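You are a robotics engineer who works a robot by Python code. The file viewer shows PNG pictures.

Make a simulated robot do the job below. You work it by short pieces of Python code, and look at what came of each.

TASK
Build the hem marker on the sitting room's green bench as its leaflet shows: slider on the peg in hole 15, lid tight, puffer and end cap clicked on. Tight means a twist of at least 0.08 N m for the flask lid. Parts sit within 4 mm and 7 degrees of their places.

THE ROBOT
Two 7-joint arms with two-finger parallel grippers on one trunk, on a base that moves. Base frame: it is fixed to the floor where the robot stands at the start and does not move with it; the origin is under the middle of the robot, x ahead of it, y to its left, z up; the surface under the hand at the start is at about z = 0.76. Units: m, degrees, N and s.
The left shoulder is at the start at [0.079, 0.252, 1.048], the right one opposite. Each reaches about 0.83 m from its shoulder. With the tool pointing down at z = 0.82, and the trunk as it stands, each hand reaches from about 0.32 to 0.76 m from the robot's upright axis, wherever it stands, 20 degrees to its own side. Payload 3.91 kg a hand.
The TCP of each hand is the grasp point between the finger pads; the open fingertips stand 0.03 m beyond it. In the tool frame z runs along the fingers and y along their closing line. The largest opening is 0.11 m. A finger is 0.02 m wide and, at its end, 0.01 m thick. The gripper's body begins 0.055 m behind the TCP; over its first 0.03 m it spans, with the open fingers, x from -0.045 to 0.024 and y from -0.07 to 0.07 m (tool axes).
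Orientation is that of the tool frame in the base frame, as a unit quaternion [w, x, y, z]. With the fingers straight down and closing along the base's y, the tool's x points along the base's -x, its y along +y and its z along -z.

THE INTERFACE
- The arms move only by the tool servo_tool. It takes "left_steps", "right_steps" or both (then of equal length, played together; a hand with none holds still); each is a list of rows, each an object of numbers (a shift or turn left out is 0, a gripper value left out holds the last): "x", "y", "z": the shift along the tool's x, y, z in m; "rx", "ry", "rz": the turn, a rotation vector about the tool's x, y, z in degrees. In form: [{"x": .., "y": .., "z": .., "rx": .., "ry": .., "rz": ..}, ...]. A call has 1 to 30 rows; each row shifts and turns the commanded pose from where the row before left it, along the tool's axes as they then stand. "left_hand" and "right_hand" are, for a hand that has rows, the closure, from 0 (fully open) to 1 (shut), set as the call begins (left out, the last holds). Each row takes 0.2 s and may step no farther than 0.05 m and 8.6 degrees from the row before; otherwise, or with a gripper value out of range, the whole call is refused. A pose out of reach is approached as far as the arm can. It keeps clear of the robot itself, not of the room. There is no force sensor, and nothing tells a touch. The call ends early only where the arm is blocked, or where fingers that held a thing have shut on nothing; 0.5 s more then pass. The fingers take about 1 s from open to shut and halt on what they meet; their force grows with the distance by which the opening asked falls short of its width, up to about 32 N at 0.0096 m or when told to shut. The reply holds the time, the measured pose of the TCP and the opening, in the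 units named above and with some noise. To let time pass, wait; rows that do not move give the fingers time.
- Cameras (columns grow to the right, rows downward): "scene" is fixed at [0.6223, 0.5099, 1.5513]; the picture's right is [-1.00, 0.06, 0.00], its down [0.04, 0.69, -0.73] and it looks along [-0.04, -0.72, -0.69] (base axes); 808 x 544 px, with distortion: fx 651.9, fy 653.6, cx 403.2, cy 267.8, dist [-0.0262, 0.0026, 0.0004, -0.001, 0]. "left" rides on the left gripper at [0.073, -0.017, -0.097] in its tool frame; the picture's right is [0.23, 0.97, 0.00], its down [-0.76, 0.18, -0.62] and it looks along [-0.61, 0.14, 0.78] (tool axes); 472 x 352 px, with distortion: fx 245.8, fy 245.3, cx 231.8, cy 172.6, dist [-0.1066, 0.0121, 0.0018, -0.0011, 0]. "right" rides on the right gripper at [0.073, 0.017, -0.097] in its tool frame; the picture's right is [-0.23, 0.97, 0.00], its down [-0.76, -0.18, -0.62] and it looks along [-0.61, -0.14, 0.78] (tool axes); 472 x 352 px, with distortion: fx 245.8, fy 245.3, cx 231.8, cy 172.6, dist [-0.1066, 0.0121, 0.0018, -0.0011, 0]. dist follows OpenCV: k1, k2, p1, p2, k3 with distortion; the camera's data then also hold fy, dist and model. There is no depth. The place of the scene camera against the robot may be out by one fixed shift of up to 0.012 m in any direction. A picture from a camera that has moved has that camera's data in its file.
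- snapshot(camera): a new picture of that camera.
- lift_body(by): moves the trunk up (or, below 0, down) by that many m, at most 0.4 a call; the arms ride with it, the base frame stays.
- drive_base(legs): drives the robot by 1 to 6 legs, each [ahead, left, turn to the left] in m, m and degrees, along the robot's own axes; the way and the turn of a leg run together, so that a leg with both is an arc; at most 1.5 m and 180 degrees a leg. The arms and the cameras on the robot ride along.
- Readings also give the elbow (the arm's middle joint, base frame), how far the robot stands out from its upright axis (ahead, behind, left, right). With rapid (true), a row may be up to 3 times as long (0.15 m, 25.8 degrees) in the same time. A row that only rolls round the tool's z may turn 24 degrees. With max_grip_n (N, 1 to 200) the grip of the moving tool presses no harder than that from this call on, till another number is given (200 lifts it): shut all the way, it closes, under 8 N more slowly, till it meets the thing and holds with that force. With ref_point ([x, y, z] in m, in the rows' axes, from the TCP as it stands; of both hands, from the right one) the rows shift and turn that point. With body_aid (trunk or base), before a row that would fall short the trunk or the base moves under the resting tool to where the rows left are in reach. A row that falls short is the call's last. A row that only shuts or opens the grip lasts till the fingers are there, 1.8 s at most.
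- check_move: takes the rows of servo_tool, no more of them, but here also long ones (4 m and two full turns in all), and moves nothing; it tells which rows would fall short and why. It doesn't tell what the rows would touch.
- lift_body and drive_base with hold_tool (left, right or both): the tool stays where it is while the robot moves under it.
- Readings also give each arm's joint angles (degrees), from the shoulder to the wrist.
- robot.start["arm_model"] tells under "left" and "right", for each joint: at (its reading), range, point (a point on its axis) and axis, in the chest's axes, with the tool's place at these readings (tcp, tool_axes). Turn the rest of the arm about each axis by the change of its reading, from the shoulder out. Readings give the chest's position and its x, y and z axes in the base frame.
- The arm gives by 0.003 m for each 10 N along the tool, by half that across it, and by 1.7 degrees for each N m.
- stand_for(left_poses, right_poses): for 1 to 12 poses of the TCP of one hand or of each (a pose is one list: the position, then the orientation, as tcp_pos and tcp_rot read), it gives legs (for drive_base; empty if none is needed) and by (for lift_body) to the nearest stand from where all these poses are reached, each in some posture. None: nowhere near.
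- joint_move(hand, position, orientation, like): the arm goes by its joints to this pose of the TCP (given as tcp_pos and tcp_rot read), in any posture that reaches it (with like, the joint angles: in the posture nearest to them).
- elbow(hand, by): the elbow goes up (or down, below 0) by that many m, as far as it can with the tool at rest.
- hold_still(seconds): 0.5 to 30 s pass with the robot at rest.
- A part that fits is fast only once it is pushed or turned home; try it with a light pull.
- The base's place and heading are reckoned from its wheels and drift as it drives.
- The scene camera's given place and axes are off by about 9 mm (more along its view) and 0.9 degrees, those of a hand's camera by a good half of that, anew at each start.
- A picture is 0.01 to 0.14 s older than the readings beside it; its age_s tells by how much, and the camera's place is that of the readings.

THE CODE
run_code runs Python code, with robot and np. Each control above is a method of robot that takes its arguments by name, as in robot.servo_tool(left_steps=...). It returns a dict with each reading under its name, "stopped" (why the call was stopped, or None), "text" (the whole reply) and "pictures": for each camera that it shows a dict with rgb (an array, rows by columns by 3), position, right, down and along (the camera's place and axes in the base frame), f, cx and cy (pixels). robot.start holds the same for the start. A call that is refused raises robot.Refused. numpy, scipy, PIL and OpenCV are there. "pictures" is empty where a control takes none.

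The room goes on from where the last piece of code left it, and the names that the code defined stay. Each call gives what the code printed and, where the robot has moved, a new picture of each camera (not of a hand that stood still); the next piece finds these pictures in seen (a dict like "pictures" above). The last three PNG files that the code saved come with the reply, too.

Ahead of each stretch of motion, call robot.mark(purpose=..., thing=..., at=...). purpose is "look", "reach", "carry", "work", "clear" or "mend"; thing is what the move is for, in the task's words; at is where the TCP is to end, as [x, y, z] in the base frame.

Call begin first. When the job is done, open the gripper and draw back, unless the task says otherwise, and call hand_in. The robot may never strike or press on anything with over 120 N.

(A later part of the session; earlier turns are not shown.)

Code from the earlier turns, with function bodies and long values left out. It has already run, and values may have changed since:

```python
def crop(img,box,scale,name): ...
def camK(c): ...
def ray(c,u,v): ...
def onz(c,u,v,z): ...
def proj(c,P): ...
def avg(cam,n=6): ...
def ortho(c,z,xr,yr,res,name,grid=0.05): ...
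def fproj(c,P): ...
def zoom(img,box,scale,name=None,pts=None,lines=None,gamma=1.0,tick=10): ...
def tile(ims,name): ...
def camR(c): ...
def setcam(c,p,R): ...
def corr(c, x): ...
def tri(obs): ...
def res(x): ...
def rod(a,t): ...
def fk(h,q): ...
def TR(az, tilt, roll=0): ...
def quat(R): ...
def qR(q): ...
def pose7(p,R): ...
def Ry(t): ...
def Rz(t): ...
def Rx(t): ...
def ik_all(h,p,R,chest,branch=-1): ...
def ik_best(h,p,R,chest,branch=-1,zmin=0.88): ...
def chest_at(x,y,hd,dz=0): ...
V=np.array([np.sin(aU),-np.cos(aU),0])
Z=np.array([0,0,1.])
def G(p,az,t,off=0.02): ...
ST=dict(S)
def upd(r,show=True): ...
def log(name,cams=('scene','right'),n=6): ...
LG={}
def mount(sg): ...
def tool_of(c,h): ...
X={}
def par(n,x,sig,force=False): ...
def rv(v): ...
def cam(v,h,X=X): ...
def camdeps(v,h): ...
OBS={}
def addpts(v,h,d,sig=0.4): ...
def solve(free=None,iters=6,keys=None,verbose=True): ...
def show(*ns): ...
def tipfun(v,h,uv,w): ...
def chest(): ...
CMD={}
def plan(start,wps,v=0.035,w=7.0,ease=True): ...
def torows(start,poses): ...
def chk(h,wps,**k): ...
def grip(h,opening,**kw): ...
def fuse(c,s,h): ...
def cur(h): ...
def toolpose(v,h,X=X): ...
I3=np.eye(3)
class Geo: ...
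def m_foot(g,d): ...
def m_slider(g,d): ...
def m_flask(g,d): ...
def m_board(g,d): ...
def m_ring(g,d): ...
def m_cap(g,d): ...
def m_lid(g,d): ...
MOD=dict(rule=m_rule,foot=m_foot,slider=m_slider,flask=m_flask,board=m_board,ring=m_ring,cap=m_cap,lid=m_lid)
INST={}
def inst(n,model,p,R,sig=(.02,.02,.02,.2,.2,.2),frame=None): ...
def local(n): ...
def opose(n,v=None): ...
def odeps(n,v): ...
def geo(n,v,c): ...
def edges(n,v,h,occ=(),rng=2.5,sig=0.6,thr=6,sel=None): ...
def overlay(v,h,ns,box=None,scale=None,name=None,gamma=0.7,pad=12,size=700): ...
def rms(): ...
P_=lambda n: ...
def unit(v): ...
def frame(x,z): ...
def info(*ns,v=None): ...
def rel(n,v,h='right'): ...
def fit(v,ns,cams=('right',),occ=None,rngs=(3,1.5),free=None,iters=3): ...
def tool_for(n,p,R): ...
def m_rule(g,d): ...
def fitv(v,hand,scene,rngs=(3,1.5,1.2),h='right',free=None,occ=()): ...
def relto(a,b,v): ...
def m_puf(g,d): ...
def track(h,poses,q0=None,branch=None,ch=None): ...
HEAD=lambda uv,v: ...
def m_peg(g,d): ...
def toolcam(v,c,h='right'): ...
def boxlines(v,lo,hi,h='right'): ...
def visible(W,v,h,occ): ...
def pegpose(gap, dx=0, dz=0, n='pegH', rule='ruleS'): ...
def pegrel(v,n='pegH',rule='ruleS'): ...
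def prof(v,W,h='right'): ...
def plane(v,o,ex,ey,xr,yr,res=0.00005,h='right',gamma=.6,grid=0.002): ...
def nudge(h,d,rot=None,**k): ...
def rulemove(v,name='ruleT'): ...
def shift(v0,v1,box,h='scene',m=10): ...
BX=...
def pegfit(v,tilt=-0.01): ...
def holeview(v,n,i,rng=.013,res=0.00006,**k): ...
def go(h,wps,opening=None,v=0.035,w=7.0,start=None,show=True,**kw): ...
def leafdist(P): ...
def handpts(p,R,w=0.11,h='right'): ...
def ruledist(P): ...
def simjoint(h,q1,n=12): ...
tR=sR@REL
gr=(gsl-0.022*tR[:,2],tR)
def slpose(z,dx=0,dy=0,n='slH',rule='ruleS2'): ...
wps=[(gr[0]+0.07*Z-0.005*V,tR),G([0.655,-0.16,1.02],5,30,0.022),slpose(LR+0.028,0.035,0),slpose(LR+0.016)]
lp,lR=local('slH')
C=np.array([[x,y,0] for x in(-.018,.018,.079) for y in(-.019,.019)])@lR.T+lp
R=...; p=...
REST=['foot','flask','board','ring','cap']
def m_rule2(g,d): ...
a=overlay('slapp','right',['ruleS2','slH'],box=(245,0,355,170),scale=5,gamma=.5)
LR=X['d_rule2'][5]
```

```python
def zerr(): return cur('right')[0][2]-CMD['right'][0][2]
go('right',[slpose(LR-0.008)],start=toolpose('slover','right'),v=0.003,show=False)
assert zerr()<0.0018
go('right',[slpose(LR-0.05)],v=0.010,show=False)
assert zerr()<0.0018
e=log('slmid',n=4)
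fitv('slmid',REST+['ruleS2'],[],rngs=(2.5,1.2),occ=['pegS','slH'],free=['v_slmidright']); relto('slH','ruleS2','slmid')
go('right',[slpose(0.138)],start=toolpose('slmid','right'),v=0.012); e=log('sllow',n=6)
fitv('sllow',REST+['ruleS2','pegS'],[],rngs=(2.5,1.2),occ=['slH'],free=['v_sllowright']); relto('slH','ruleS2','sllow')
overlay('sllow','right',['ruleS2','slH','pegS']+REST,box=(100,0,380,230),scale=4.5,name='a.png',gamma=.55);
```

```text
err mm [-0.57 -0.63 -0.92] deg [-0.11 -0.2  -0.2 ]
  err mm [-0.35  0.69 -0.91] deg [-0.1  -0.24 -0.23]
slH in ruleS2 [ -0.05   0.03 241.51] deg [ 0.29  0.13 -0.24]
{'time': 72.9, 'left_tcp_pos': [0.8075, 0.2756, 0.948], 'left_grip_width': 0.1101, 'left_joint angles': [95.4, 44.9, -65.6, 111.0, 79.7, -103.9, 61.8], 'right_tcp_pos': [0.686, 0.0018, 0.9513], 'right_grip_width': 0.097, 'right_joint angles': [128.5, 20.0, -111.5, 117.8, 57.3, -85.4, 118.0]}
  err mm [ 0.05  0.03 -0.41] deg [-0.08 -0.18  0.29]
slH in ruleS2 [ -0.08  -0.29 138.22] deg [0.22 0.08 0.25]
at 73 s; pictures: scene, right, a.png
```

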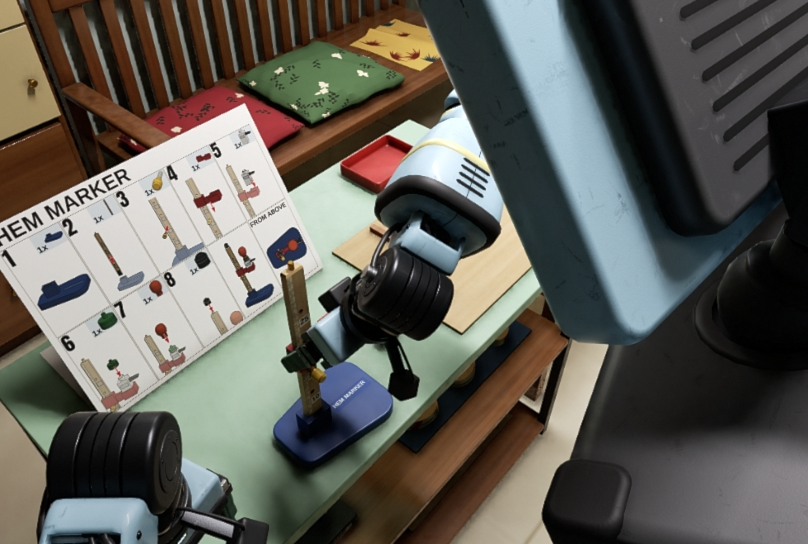

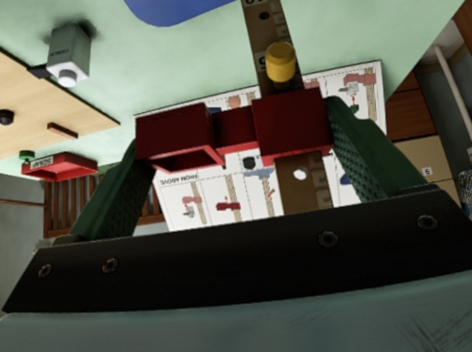

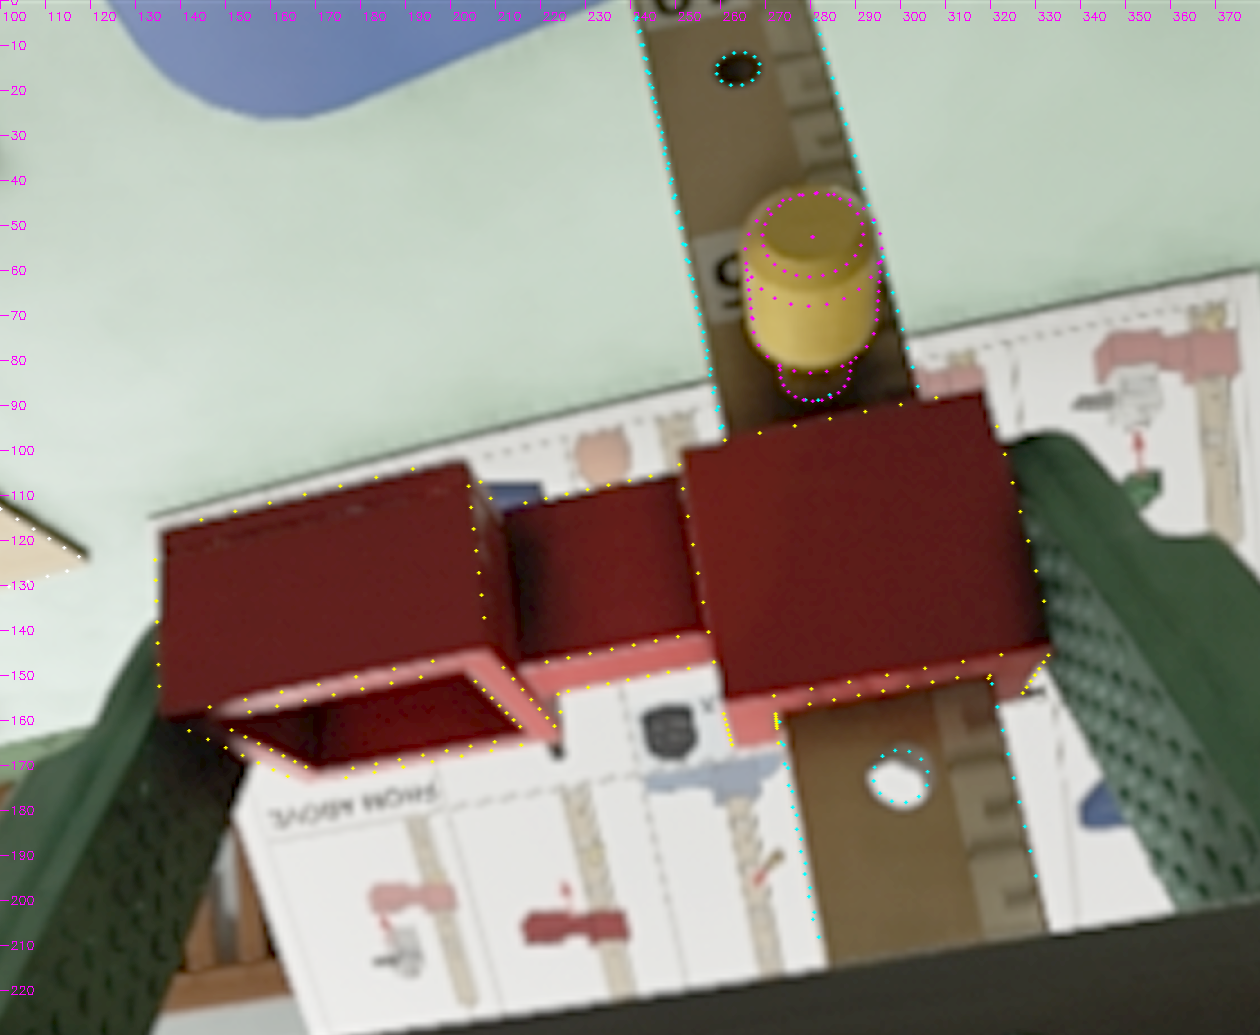

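```python
go('right',[slpose(0.1315)],start=toolpose('sllow','right'),v=0.003,show=False); e=log('slseat',('right',),n=4)
fitv('slseat',REST+['ruleS2'],[],rngs=(2.5,1.2),occ=['slH','pegS'],free=['v_slseatright']); relto('slH','ruleS2','slseat')
zs=(opose('slH','slseat')[0]-opose('ruleS2')[0])[2]; assert zs<0.1345
flp,flR=opose('flask'); azf=np.degrees(np.arctan2(-flR[1,0],-flR[0,0])); gfl=G(flp+0.038*Z,azf,28,0.020); pre=(gfl[0]+0.055*Z+0.02*flR[:,0],gfl[1])
p,R=CMD['right']; rp,rR=opose('ruleS2')
wps=[(p+rR@[0,-0.03,0.025],R),G(p+rR@[0.05,-0.035,0.03],-30,36,0),G([0.595,-0.11,0.945],8,30,0),pre]
inst('slS','slider',[0,0,zs],I3,sig=(.0005,.0005,.001,.02,.03,.02),frame='ruleS2')
def objdist(n,P):
    p,R=opose(n); g=Geo(np.ones(3)); MOD[INST[n]['model']](g,X['d_'+INST[n]['model']]); return np.min([f((P-p)@R) for f in g.sol])
for q,Q in plan((p,R),wps):
    H=handpts(q,Q,0.11); print(np.round(q,3),'rule %.3f slider %.3f peg %.3f flask %.3f'%(ruledist(H).min(),objdist('slS',H),objdist('pegS',H),objdist('flask',H)))
chk('right',wps+[gfl])
```

```text
err mm [0.61 0.1  1.5 ] deg [ 0.06  0.05 -0.15]
slH in ruleS2 [ -0.18  -0.12 132.81] deg [-0.02  0.02 -0.13]
[0.676 0.014 0.958] rule 0.015 slider 0.004 peg 0.018 flask 0.110
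[0.658 0.021 0.971] rule 0.020 slider 0.013 peg 0.031 flask 0.120
[0.637 0.005 0.974] rule 0.029 slider 0.024 peg 0.028 flask 0.123
[ 0.624 -0.014  0.974] rule 0.035 slider 0.020 peg 0.033 flask 0.124
[ 0.616 -0.03   0.973] rule 0.043 slider 0.020 peg 0.043 flask 0.122
[ 0.608 -0.048  0.969] rule 0.055 slider 0.021 peg 0.058 flask 0.118
[ 0.602 -0.066  0.964] rule 0.069 slider 0.019 peg 0.070 flask 0.113
[ 0.598 -0.083  0.957] rule 0.084 slider 0.017 peg 0.085 flask 0.106
[ 0.596 -0.1    0.95 ] rule 0.099 slider 0.026 peg 0.099 flask 0.099
[ 0.595 -0.115  0.942] rule 0.113 slider 0.041 peg 0.110 flask 0.090
[ 0.595 -0.13   0.931] rule 0.127 slider 0.057 peg 0.104 flask 0.079
[ 0.595 -0.143  0.917] rule 0.142 slider 0.072 peg 0.105 flask 0.065
[ 0.595 -0.157  0.9  ] rule 0.157 slider 0.088 peg 0.114 flask 0.048
[ 0.594 -0.169  0.881] rule 0.172 slider 0.104 peg 0.120 flask 0.039
[ 0.594 -0.175  0.871] rule 0.179 slider 0.112 peg 0.122 flask 0.041
16 rows: every row is in reach
at 74 s; pictures: scene, right
```

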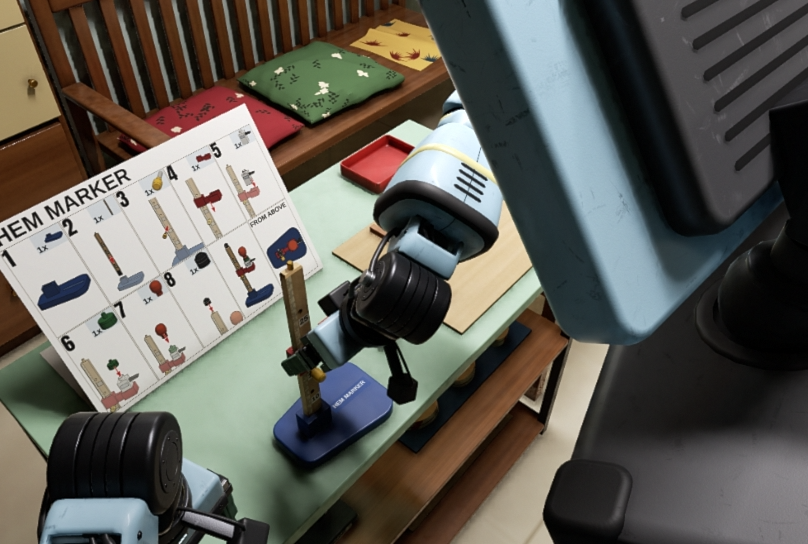

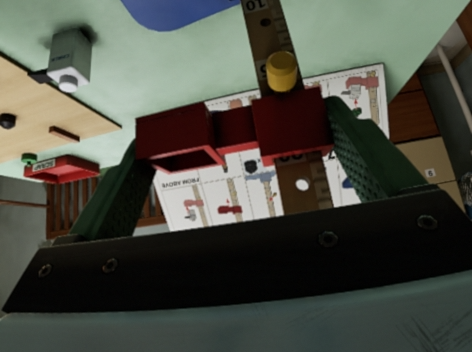

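```python
p,R=CMD['right']
wps=[(p+rR@[0,-0.034,0.026],R),G(p+rR@[0.055,-0.045,0.03],-30,35,0),G([0.585,-0.11,0.945],8,30,0),pre]
robot.mark(purpose='clear',thing='slider',at=list(map(float,wps[1][0])))
grip('right',0.11)
go('right',wps[:2],v=0.025); e=log('slback',n=8)
robot.mark(purpose='reach',thing='flask',at=list(map(float,gfl[0])))
go('right',wps[2:],opening=0.056); e=log('flpre',n=8)
rp,rR=opose('ruleS2'); inst('ruleS3','rule2',rp,rR,sig=(.0003,.0005,.0003,.02,.02,.02)); INST['slS']['frame']='ruleS3'
inst('pegS3','peg',*local('pegS'),sig=(.001,.002,.002,.08,1e-3,.05),frame='ruleS3')
print(shift('slpre2','flpre',BX['top']))
fitv('flpre',[],['ruleS3','slS','pegS3'],rngs=(2.5,1.5),free=['o_ruleS3','o_slS','o_pegS3'])
fitv('slback',REST+['ruleS3','slS','pegS3'],[],rngs=(2.5,1.2),free=['o_ruleS3','o_slS','o_pegS3','v_slbackright'])
fitv('flpre',REST+['ruleS3'],['ruleS3','slS','pegS3'],rngs=(2.5,1.2))
relto('ruleS3','foot',None); relto('slS','ruleS3',None); relto('slS','foot',None); print(local('pegS3')[0]); show('d_flask'); info('flask')
tile([overlay('flpre','scene',['slS','ruleS3','pegS3'],pad=20,size=700),overlay('flpre','right',['flask'],size=700)],'a.png')
overlay('slback','right',['slS','ruleS3','pegS3'],pad=20,size=1000,name='b.png');
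```

```text
{'time': 74.6, 'left_tcp_pos': [0.8075, 0.2757, 0.9477], 'left_grip_width': 0.1101, 'left_joint angles': [95.4, 44.9, -65.6, 111.0, 79.7, -103.9, 61.8], 'right_tcp_pos': [0.6854, 0.0012, 0.9437], 'right_grip_width': 0.1098, 'right_joint angles': [127.7, 19.9, -111.7, 117.2, 56.9, -85.3, 118.3]}
{'time': 76.1, 'left_tcp_pos': [0.8076, 0.2759, 0.9477], 'left_grip_width': 0.1101, 'left_joint angles': [95.2, 44.9, -65.7, 110.9, 79.6, -103.7, 61.7], 'right_tcp_pos': [0.6155, -0.0071, 0.9749], 'right_grip_width': 0.1098, 'right_joint angles': [132.5, 33.7, -110.5, 134.8, 57.7, -81.0, 107.9]}
  err mm [ 1.22 -1.29  0.63] deg [ 0.13  0.22 -0.03]
{'time': 78.9, 'left_tcp_pos': [0.8074, 0.2759, 0.9479], 'left_grip_width': 0.1101, 'left_joint angles': [95.2, 44.9, -65.7, 110.9, 79.6, -103.8, 61.7], 'right_tcp_pos': [0.5953, -0.1718, 0.8711], 'right_grip_width': 0.0565, 'right_joint angles': [123.2, 61.8, -118.9, 105.6, 104.6, -43.2, -35.3]}
  err mm [ 0.03  1.53 -0.36] deg [0.22 0.09 0.07]
[ 3.2  -1.99  0.97]
ruleS3 in foot [  0.38   0.28 -33.45] deg [0.09 0.46 0.47]
slS in ruleS3 [  0.39   0.16 132.86] deg [ 0.5   1.02 -0.51]
slS in foot [ 1.85  0.24 99.4 ] deg [ 0.58  1.49 -0.05]
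[-0.     -0.0306  0.1281]
d_flask [28.7 50.   8.2 10.1 44.7 19.  38.   7.3 43.5] +- [0.1 0.2 0.1 0.2 0.2 0.5 0.2 0.5 0.4]
flask [ 617.1 -155.9  760.4] yaw -139.83 z [-0.0004 -0.0002  1.    ] y [ 0.645  -0.7642  0.0001]
at 79 s; pictures: scene, right, a.png, b.png
```

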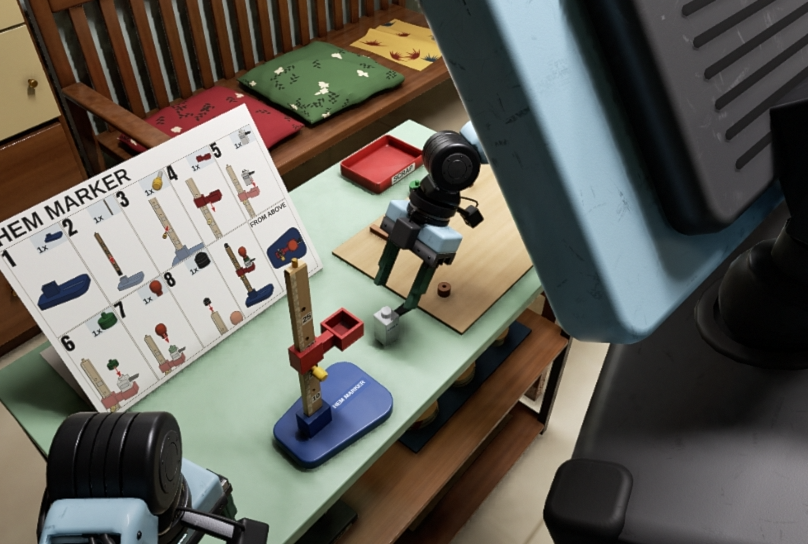

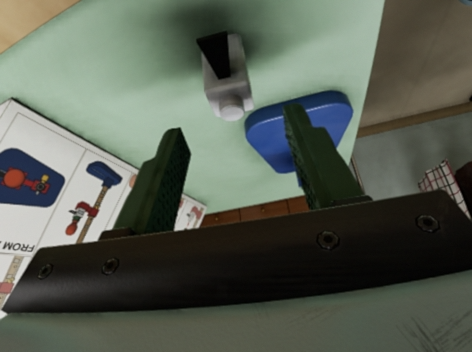

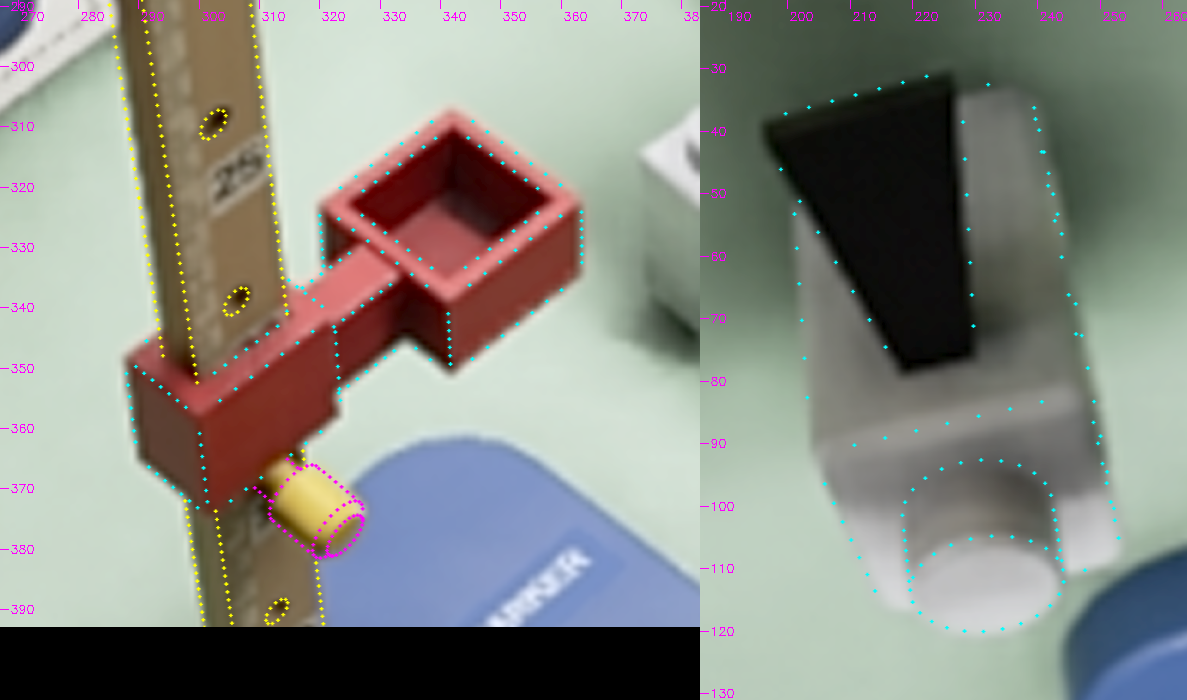

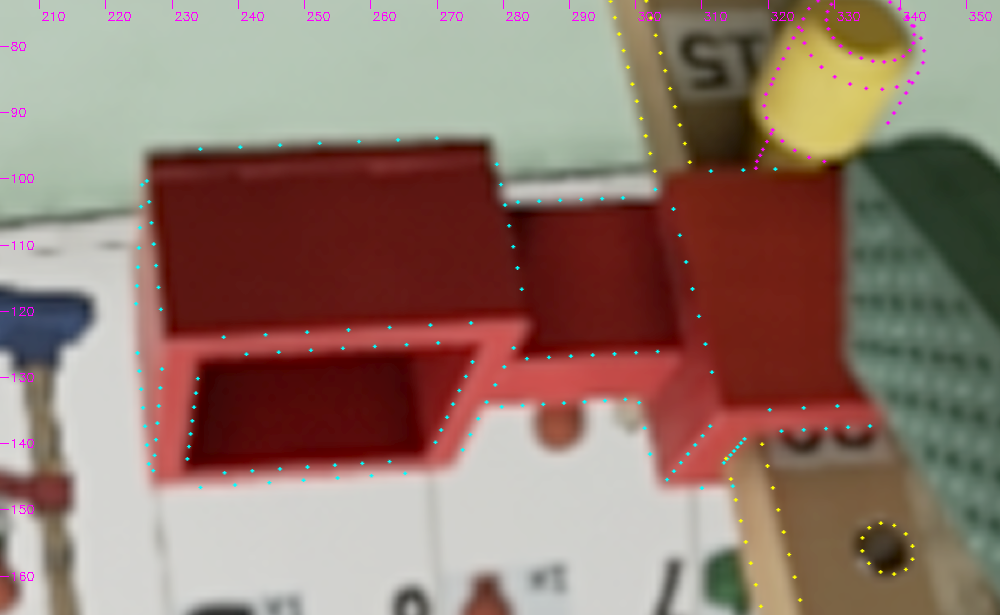

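```python
def drop(f):
    for k in [k for k in OBS if k[0]=='e' and f(k)]: del OBS[k]
drop(lambda k:k[2] in('slmid','sllow','slseat','slover') or (k[2]=='slback' and k[1] in('ruleS3','slS','pegS3')) or (k[2]=='flpre' and k[3]=='right' and k[1]=='ruleS3'))
fitv('flpre',[],['ruleS3','slS','pegS3'],rngs=(2.5,1.5,1.2,1.2),free=['o_ruleS3','o_slS','o_pegS3'])
relto('ruleS3','foot',None); relto('slS','foot',None)
fitv('slback',REST+['ruleS3','slS','pegS3'],[],rngs=(3,2,1.2),free=['v_slbackright']); show('v_slbackright')
b=overlay('slback','right',['slS','ruleS3','pegS3'],pad=20,size=800)
flp,flR=opose('flask'); azf=np.degrees(np.arctan2(-flR[1,0],-flR[0,0])); gfl=G(flp+0.039*Z,azf,28,0.020)
go('right',[(gfl[0]+0.02*Z+0.004*flR[:,0],gfl[1]),gfl],start=toolpose('flpre','right'),v=0.018); e=log('flgrasp',n=8)
fitv('flgrasp',REST,[],rngs=(2.5,1.2))
p,R=rel('flask','flgrasp'); print(p+0.039*R[:,2],'\n',R); show('d_flask'); relto('ruleS3','foot',None); relto('slS','foot',None); print(shift('flpre','flgrasp',(287,258,304,280)))
tile([b,overlay('flgrasp','right',['flask'],size=700,pad=25)],'a.png')
```

```text
ruleS3 in foot [ -0.34   0.04 -33.3 ] deg [0.01 0.87 0.06]
slS in foot [ 1.66  0.1  99.64] deg [ 0.72  1.45 -0.05]
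v_slbackright [-0.2  0.8 -0.   0.5  1.2 -0.2] +- [0.2 0.1 0.1 0.5 0.9 0.7]
{'time': 80.4, 'left_tcp_pos': [0.8074, 0.2757, 0.9478], 'left_grip_width': 0.1101, 'left_joint angles': [95.2, 44.9, -65.7, 110.9, 79.6, -103.7, 61.7], 'right_tcp_pos': [0.6097, -0.1637, 0.8163], 'right_grip_width': 0.0565, 'right_joint angles': [116.7, 56.1, -120.4, 100.2, 103.4, -36.3, -35.7]}
  err mm [-0.83 -2.67 -0.83] deg [ 0.17  0.15 -0.28]
[-0.0022  0.0018  0.0201] 
 [[ 0.8832 -0.0083 -0.469 ]
 [-0.0077 -1.      0.0032]
 [-0.469   0.0007 -0.8832]]
d_flask [28.8 49.9  8.2 10.1 44.7 18.8 37.9  7.4 43.3] +- [0.1 0.2 0.1 0.2 0.2 0.4 0.3 0.5 0.4]
ruleS3 in foot [ -0.2    0.2  -33.28] deg [0.01 0.87 0.12]
slS in foot [ 1.87  0.27 99.55] deg [ 0.52  1.39 -0.09]
[-0.   -0.01  1.  ]
at 80 s; pictures: scene, right, a.png
```

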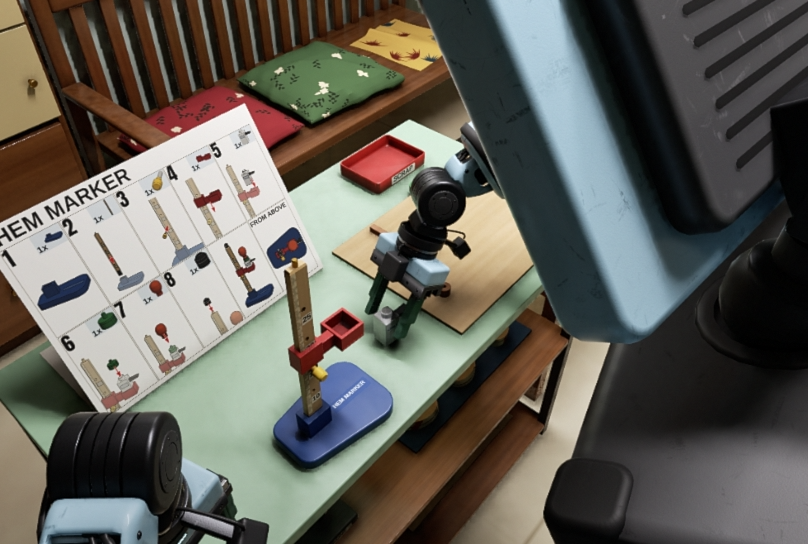

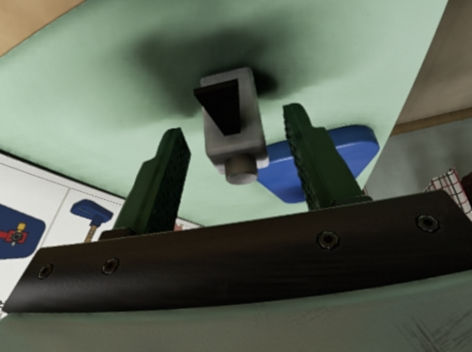

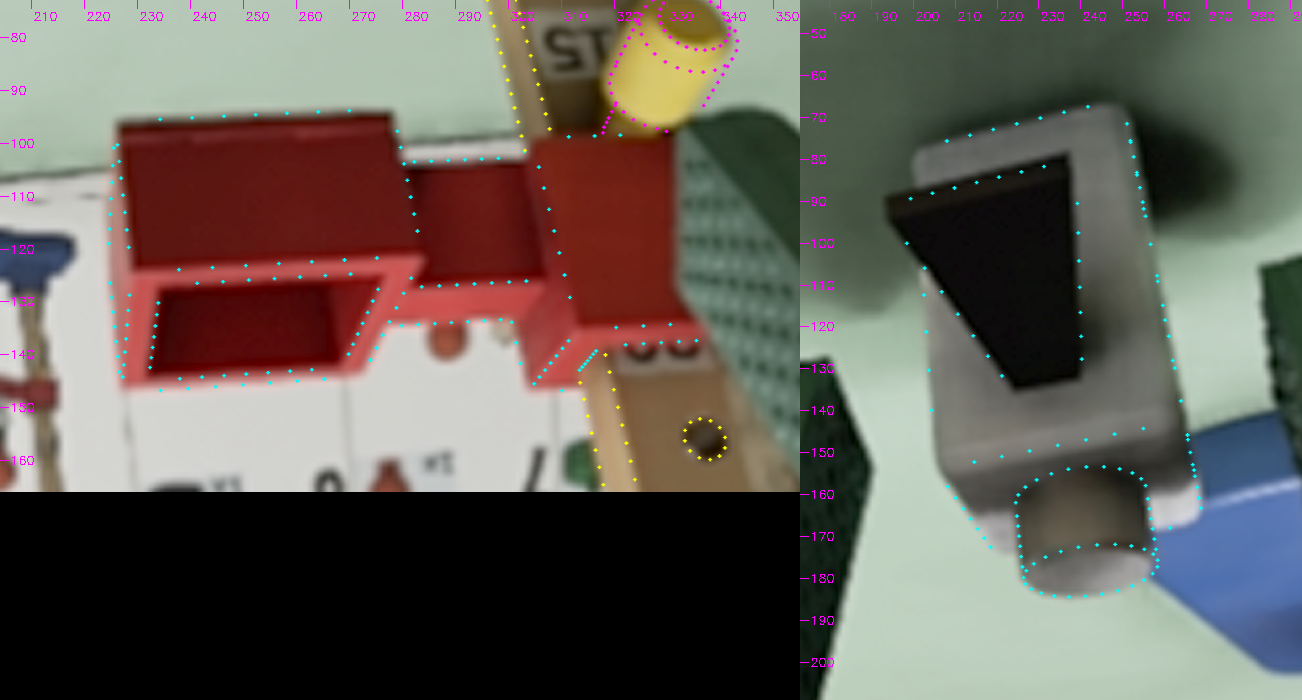

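```python
grip('right',0,max_grip_n=20); assert 0.027<ST['right_grip_width']<0.032
p,R=rel('flask','flgrasp'); p[1]=0; z=R[:,2].copy(); z[1]=0; x=R[:,0].copy(); x[1]=0
inst('flH','flask',p,frame(x,z),sig=(.0007,.0004,.0007,.005,.02,.005),frame='right')
REST=['foot','board','ring','cap']; PX=X['d_slider'][5]
def flpose(z,dx=0,dy=0,n='flH',sl='slS'):
    p,R=opose(sl); return tool_for(n,p+R@[PX+dx,dy,z],R)
robot.mark(purpose='carry',thing='flask into the pocket of the slider',at=list(map(float,flpose(0.003)[0])))
p,R=CMD['right']; wps=[(p+0.08*Z,R),flpose(0.035,0.085),flpose(0.045,0.025)]
lp,lR=local('flH'); C=np.array([[x,y,z] for x in(-.015,.015) for y in(-.015,.015) for z in(0,.025,.05)])@lR.T+lp
print(min(objdist('slS',np.vstack([handpts(q,Q,0.03),C@Q.T+q])) for q,Q in plan((p,R),wps)))
go('right',wps,v=0.03); e=log('flapp',n=10)
ASM=['ruleS3','slS','pegS3']
fitv('flapp',REST+ASM+['flH'],ASM+['flH'],rngs=(3,1.5,1.2))
relto('flH','slS','flapp'); show('o_flH','v_flappright','d_flask','d_slider')
tile([overlay('flapp','scene',['slS','flH'],box=(285,255,400,375),size=700),overlay('flapp','right',['slS','flH','ruleS3'],box=(170,40,300,200),size=800)],'a.png')
```

```text
{'time': 81.9, 'left_tcp_pos': [0.8075, 0.2757, 0.9478], 'left_grip_width': 0.1101, 'left_joint angles': [95.2, 44.9, -65.7, 110.9, 79.6, -103.7, 61.7], 'right_tcp_pos': [0.6098, -0.1637, 0.8162], 'right_grip_width': 0.0294, 'right_joint angles': [116.7, 56.0, -120.4, 100.3, 103.1, -36.2, -35.5]}
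0.02142820443158593
{'time': 84.4, 'left_tcp_pos': [0.8074, 0.2755, 0.9475], 'left_grip_width': 0.1101, 'left_joint angles': [95.2, 44.8, -65.5, 110.9, 79.6, -104.0, 61.7], 'right_tcp_pos': [0.6457, -0.0596, 1.0135], 'right_grip_width': 0.0294, 'right_joint angles': [138.1, 49.5, -112.7, 112.7, 109.9, -51.6, -18.8]}
  err mm [-0.43 -1.65  0.19] deg [-0.2   0.07 -0.02]
flH in slS [86.15  1.28 45.67] deg [-0.26 -0.07  0.25]
o_flH [ 0.1  0.4 -0.2 -7.3 -5.2 -1.9] +- [0.2 0.2 0.3 2.8 3.7 2.7]
v_flappright [ 0.7 -0.2  0.3 -0.3  0.9 -0.2] +- [0.2 0.3 0.3 1.1 1.1 1.3]
d_flask [28.8 49.9  8.3 10.1 44.8 18.8 37.7  7.4 43.3] +- [0.1 0.2 0.1 0.1 0.2 0.3 0.2 0.3 0.4]
d_slider [35.6 21.6 31.1 24.3  9.8 59.8 38.3 30.4 -0.  23.  12.1  0.2 20.8] +- [0.1 0.1 0.1 0.1 0.1 0.1 0.1 0.1 0.1 0.1 0.1 0.1 0.1]
at 84 s; pictures: scene, right, a.png
```

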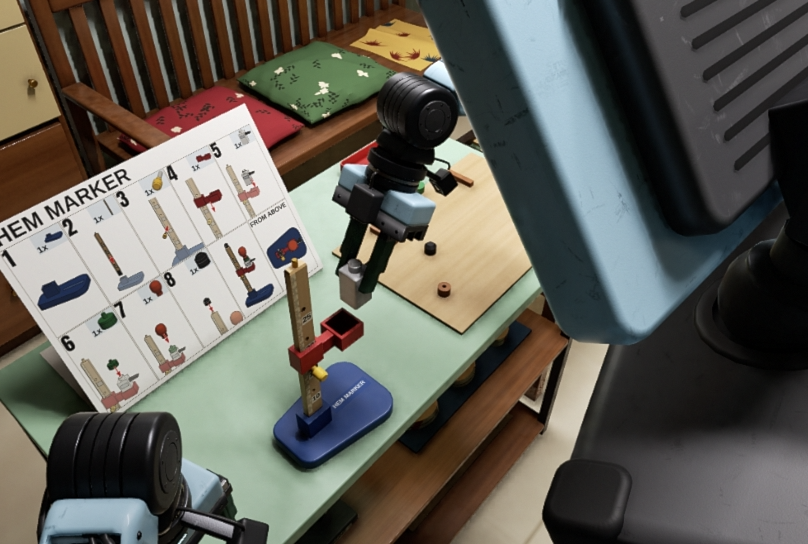

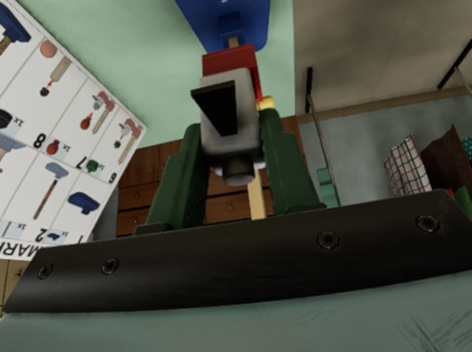

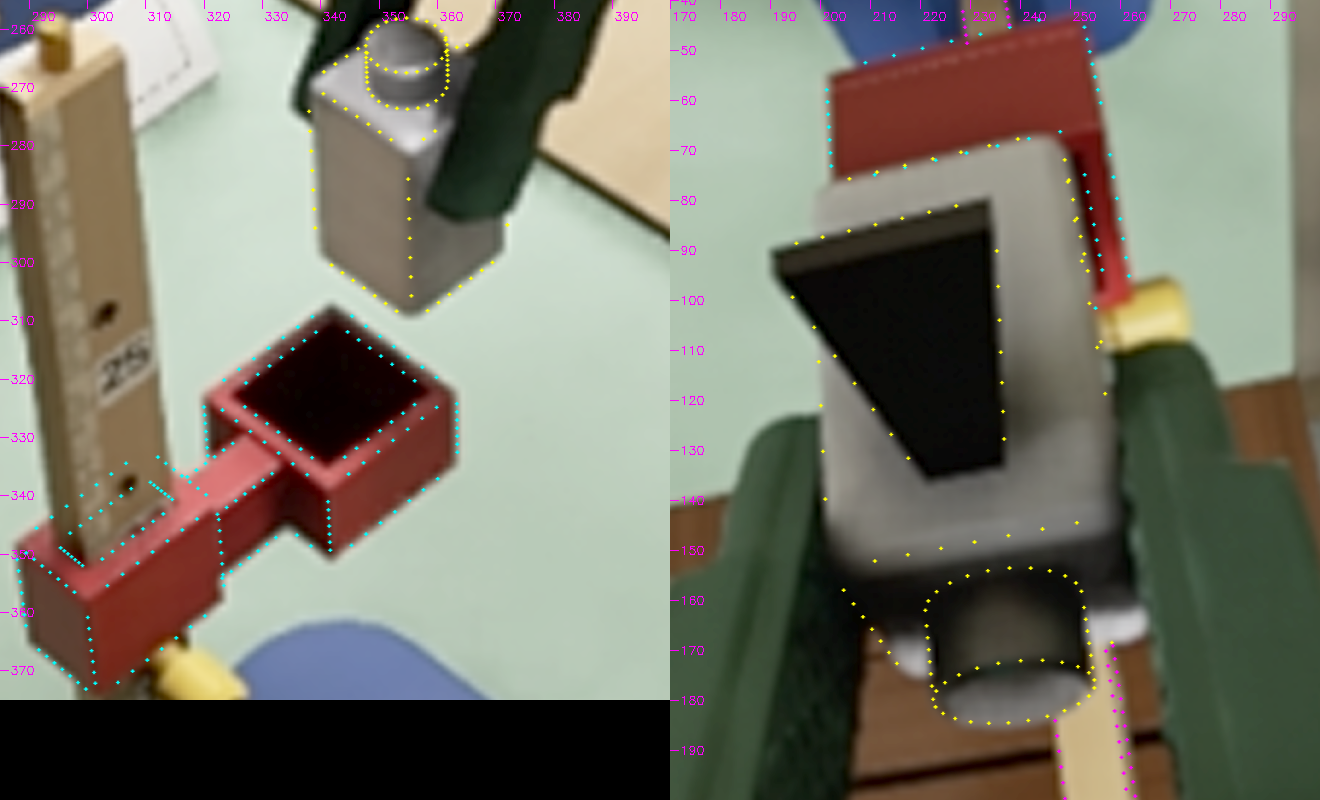

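```python
PX=X['d_slider'][5]
go('right',[flpose(0.034,0.004),flpose(0.026)],start=toolpose('flapp','right'),v=0.012); e=log('flover',n=10)
fitv('flover',REST+ASM+['flH'],ASM+['flH'],rngs=(2.5,1.5,1.2),free=['v_floverright'])
relto('flH','slS','flover'); print(PX)
tile([overlay('flover','scene',['slS','flH'],box=(300,275,380,360),size=700),overlay('flover','right',['slS','flH','ruleS3'],box=(170,20,290,150),size=700)],'a.png')
```

```text
{'time': 85.5, 'left_tcp_pos': [0.8076, 0.2757, 0.9476], 'left_grip_width': 0.1101, 'left_joint angles': [95.2, 44.8, -65.5, 110.9, 79.6, -104.0, 61.7], 'right_tcp_pos': [0.6634, -0.0387, 0.9923], 'right_grip_width': 0.0294, 'right_joint angles': [135.4, 45.0, -112.8, 111.3, 106.9, -48.6, -15.3]}
  err mm [-0.92  0.13 -1.06] deg [0.15 0.16 0.25]
flH in slS [59.9  -0.6  25.94] deg [-0.3   0.03  0.19]
0.05975340668859633
at 86 s; pictures: scene, right, a.png
```

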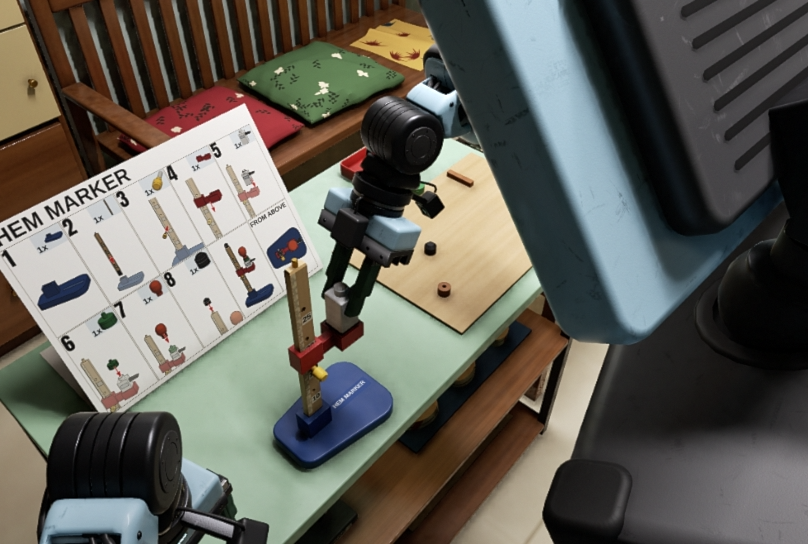

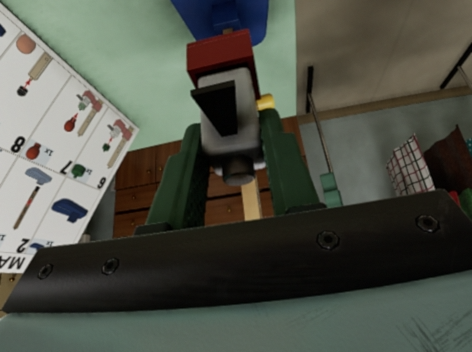

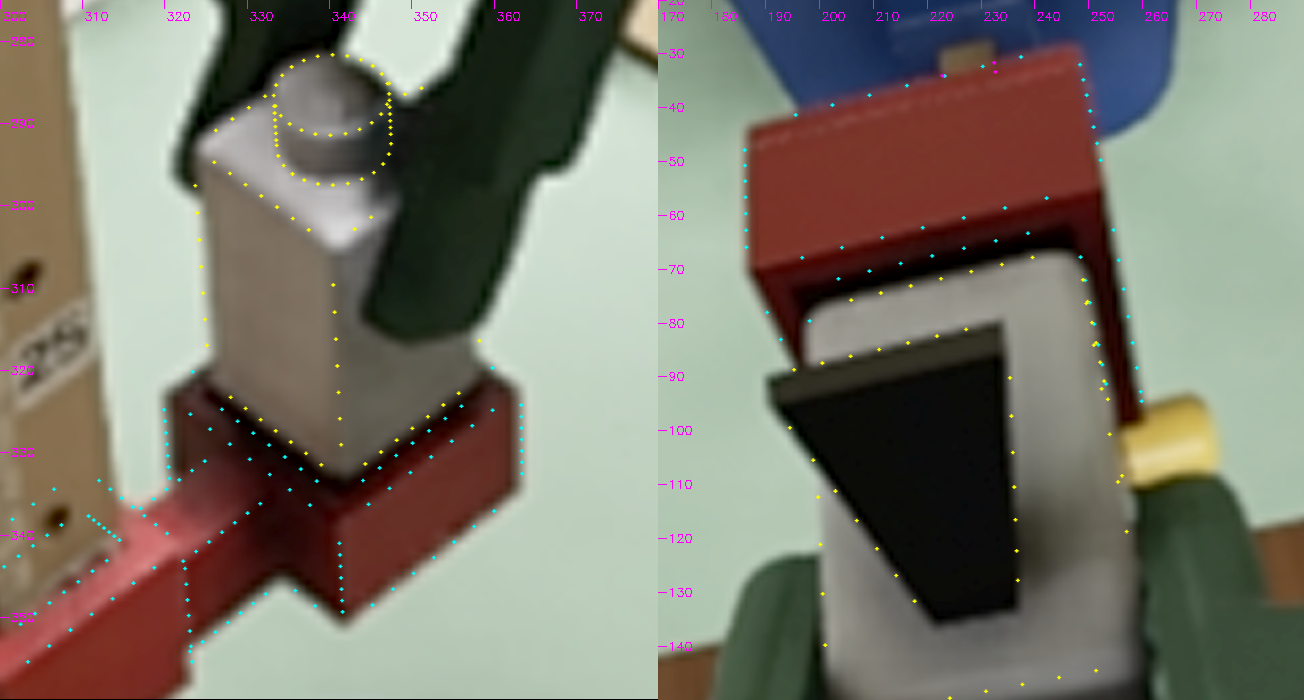

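```python
go('right',[flpose(0.0245),flpose(0.017)],start=toolpose('flover','right'),v=0.003,show=False); e=log('flin1',n=4)
def slfit(v,held,name='slT',src='slS',extra=()):
    drop(lambda k:k[1]==name); inst(name,'slider',*opose(src),sig=(.002,.002,.002,.02,.03,.02))
    fitv(v,REST+[name,held],[name,held],rngs=(3,2,1.2),occ=['ruleS3','pegS3',*extra],free=['v_'+v+'right','o_'+name]); relto(name,'foot',None); relto(held,name,v)
    pa,_=opose(held,v); pb,Rb=opose(name); return Rb.T@(pa-pb)
d=slfit('flin1','flH'); assert d[2]<0.019
go('right',[flpose(0.0012)],start=toolpose('flin1','right'),v=0.004,show=False); e=log('flin2',n=6)
d=slfit('flin2','flH')
tile([overlay('flin2','scene',['slT','flH','ruleS3'],box=(280,285,380,380),size=700),overlay('flin2','right',['slT','flH','ruleS3'],box=(170,50,290,190),size=700)],'a.png')
```

```text
err mm [-0.37 -0.45 -0.33] deg [-0.03 -0.11 -0.3 ]
slT in foot [ 1.97  0.83 99.34] deg [ 0.21  1.42 -0.41]
flH in slT [60.25 -0.11 17.57] deg [0.4  0.17 0.04]
  err mm [-0.34  0.47  1.89] deg [ 0.15 -0.25 -0.23]
slT in foot [ 1.63  0.28 99.5 ] deg [ 0.54  2.46 -0.25]
flH in slT [59.89  0.05  4.88] deg [ 0.01 -0.71 -0.03]
at 88 s; pictures: scene, right, a.png
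```

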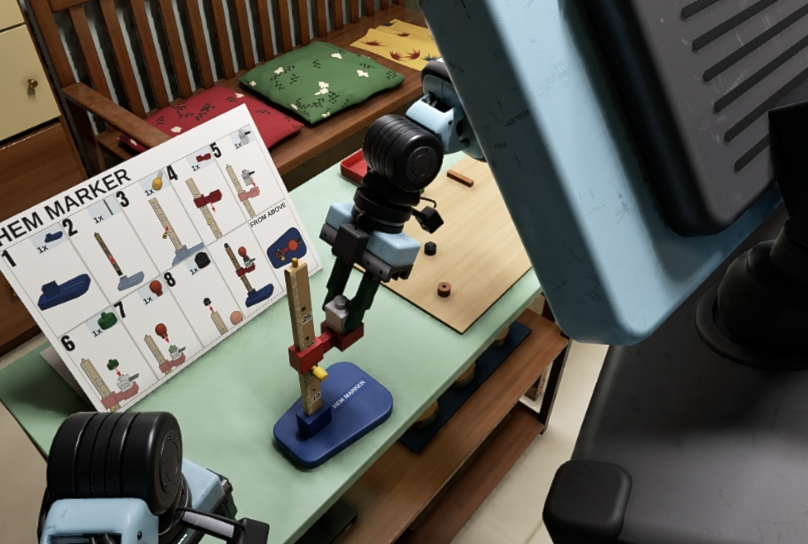

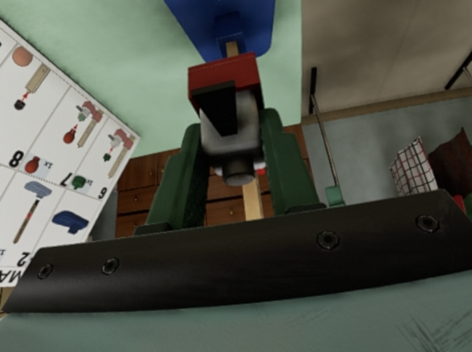

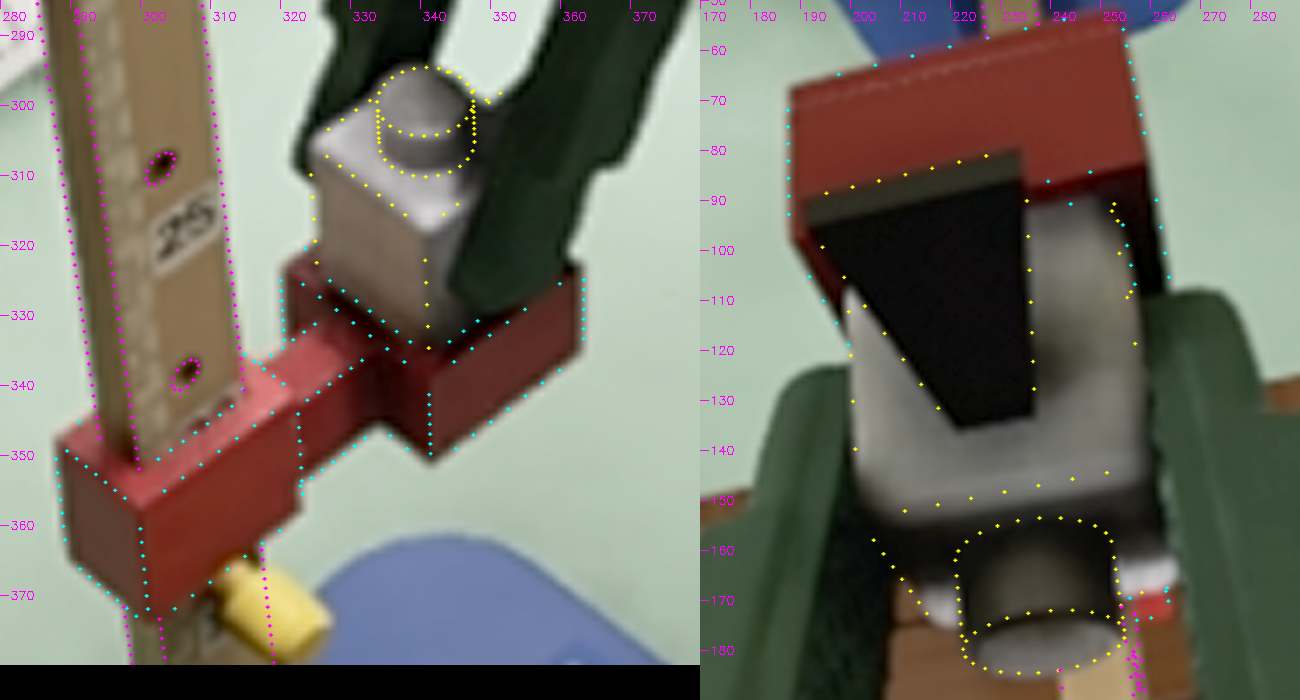

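```python
def floorlines(v,h,n):
    p,R=opose(n,v); a=X['d_slider'][7]/2
    return [fproj(cam(v,h),np.array([[PX+x*a,y*a,z] for x,y in((-1,-1),(1,-1),(1,1),(-1,1),(-1,-1))])@R.T+p) for z in(0.003,)]
tile([zoom(LG['flpre']['scene']['rgb'],(318,302,368,348),14,lines=floorlines('flpre','scene','slS'),gamma=.6),zoom(LG['mid1']['right']['rgb'],(255,145,305,200),12,lines=floorlines('mid1','right','slider'),gamma=.5)],'a.png')
for rng in(2.5,1.5,1.2):
    for v,h in(('pegpre','scene'),('slapp','right'),('pegapp','right'),('slover','right')): edges('lid',v,h,rng=rng,sel=lambda P:P[:,2]>0.007)
    edges('lid','start','right',occ=['rule'],rng=rng,sel=lambda P:P[:,2]>0.007); edges('lid','start','scene',occ=['rule'],rng=rng,sel=lambda P:P[:,2]>0.007)
    solve(free=['o_lid','d_lid'],iters=3)
info('lid'); show('d_lid'); bp,bR=opose('board'); print(bR.T@(opose('lid')[0]-bp),X['d_board'])
tile([overlay(v,h,['lid'],size=450) for v,h in(('pegpre','scene'),('slapp','right'),('pegapp','right'))],'b.png')
```

```text
lid [ 550.7 -524.5  763.4] yaw -0.00 z [-0.0002 -0.0032  1.    ] y [-0.      1.      0.0032]
d_lid [14.6 17.4  0.3 24.6] +- [0.2 2.  0.1 2. ]
[ 0.2368  0.2887 -0.0033] [0.4    0.2886]
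at 88 s; pictures: a.png, b.png
```

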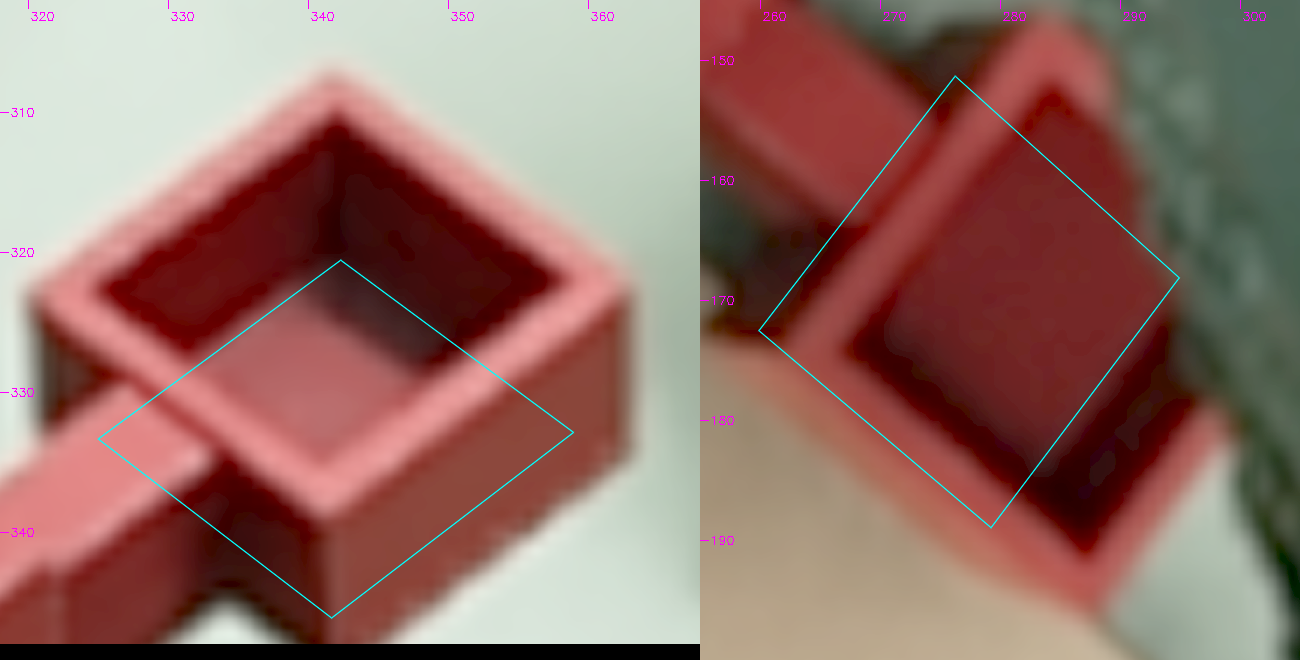

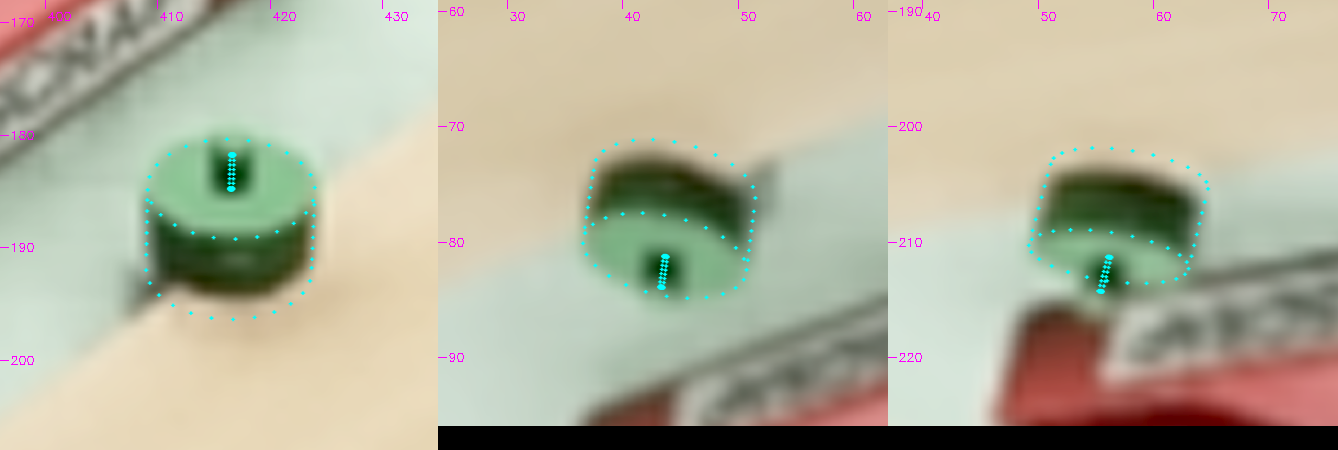

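```python
def ruledist(P):
    p,R=opose('ruleS3'); q=(P-p)@R; return np.linalg.norm(np.maximum(np.abs(q-[0,0,.15])-[.012,.005,.151],0),axis=1)
sp,sR=opose('slS'); neck=sp+sR@[PX,0,0.004+0.05]
for th_ in(20,25,30,35):
    print(th_,[(az,round(1000*ruledist(handpts(*G(neck+0.008*Z,az,th_,0.0297),0.05)).min()),round(ik_best('right',*G(neck+0.008*Z,az,th_,0.0297),chest(),-1)[0])) for az in(145,135,125,110,90,45,0,-20,-35,-45,-55)])
p,R=CMD['right']
lp=np.array([0.5507,-0.5245,0.7668]); pre=G(lp+0.05*Z-0.02*V,-43,30,0.0297)
wps=[(p+sR@[0.022,0,0.035],R),G([0.60,-0.16,0.98],25,29),pre]
chk('right',wps)
```

```text
20 [(145, 0, 28), (135, 2, 30), (125, 7, 32), (110, 13, 36), (90, 21, 40), (45, 35, 36), (0, 21, 28), (-20, 12, 27), (-35, 6, 29), (-45, 1, 30), (-55, 0, 32)]
25 [(145, 0, 26), (135, 5, 27), (125, 9, 30), (110, 13, 34), (90, 22, 40), (45, 44, 34), (0, 21, 24), (-20, 13, 23), (-35, 8, 25), (-45, 5, 27), (-55, 0, 30)]
30 [(145, 4, 21), (135, 5, 24), (125, 11, 27), (110, 13, 31), (90, 22, 39), (45, 44, 33), (0, 22, 20), (-20, 13, 20), (-35, 11, 22), (-45, 5, 24), (-55, 4, 28)]
35 [(145, 4, 17), (135, 6, 20), (125, 12, 23), (110, 13, 28), (90, 22, 37), (45, 44, 31), (0, 22, 17), (-20, 13, 16), (-35, 12, 19), (-45, 6, 22), (-55, 4, 25)]
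17 rows: every row is in reach
at 88 s; pictures: scene
```

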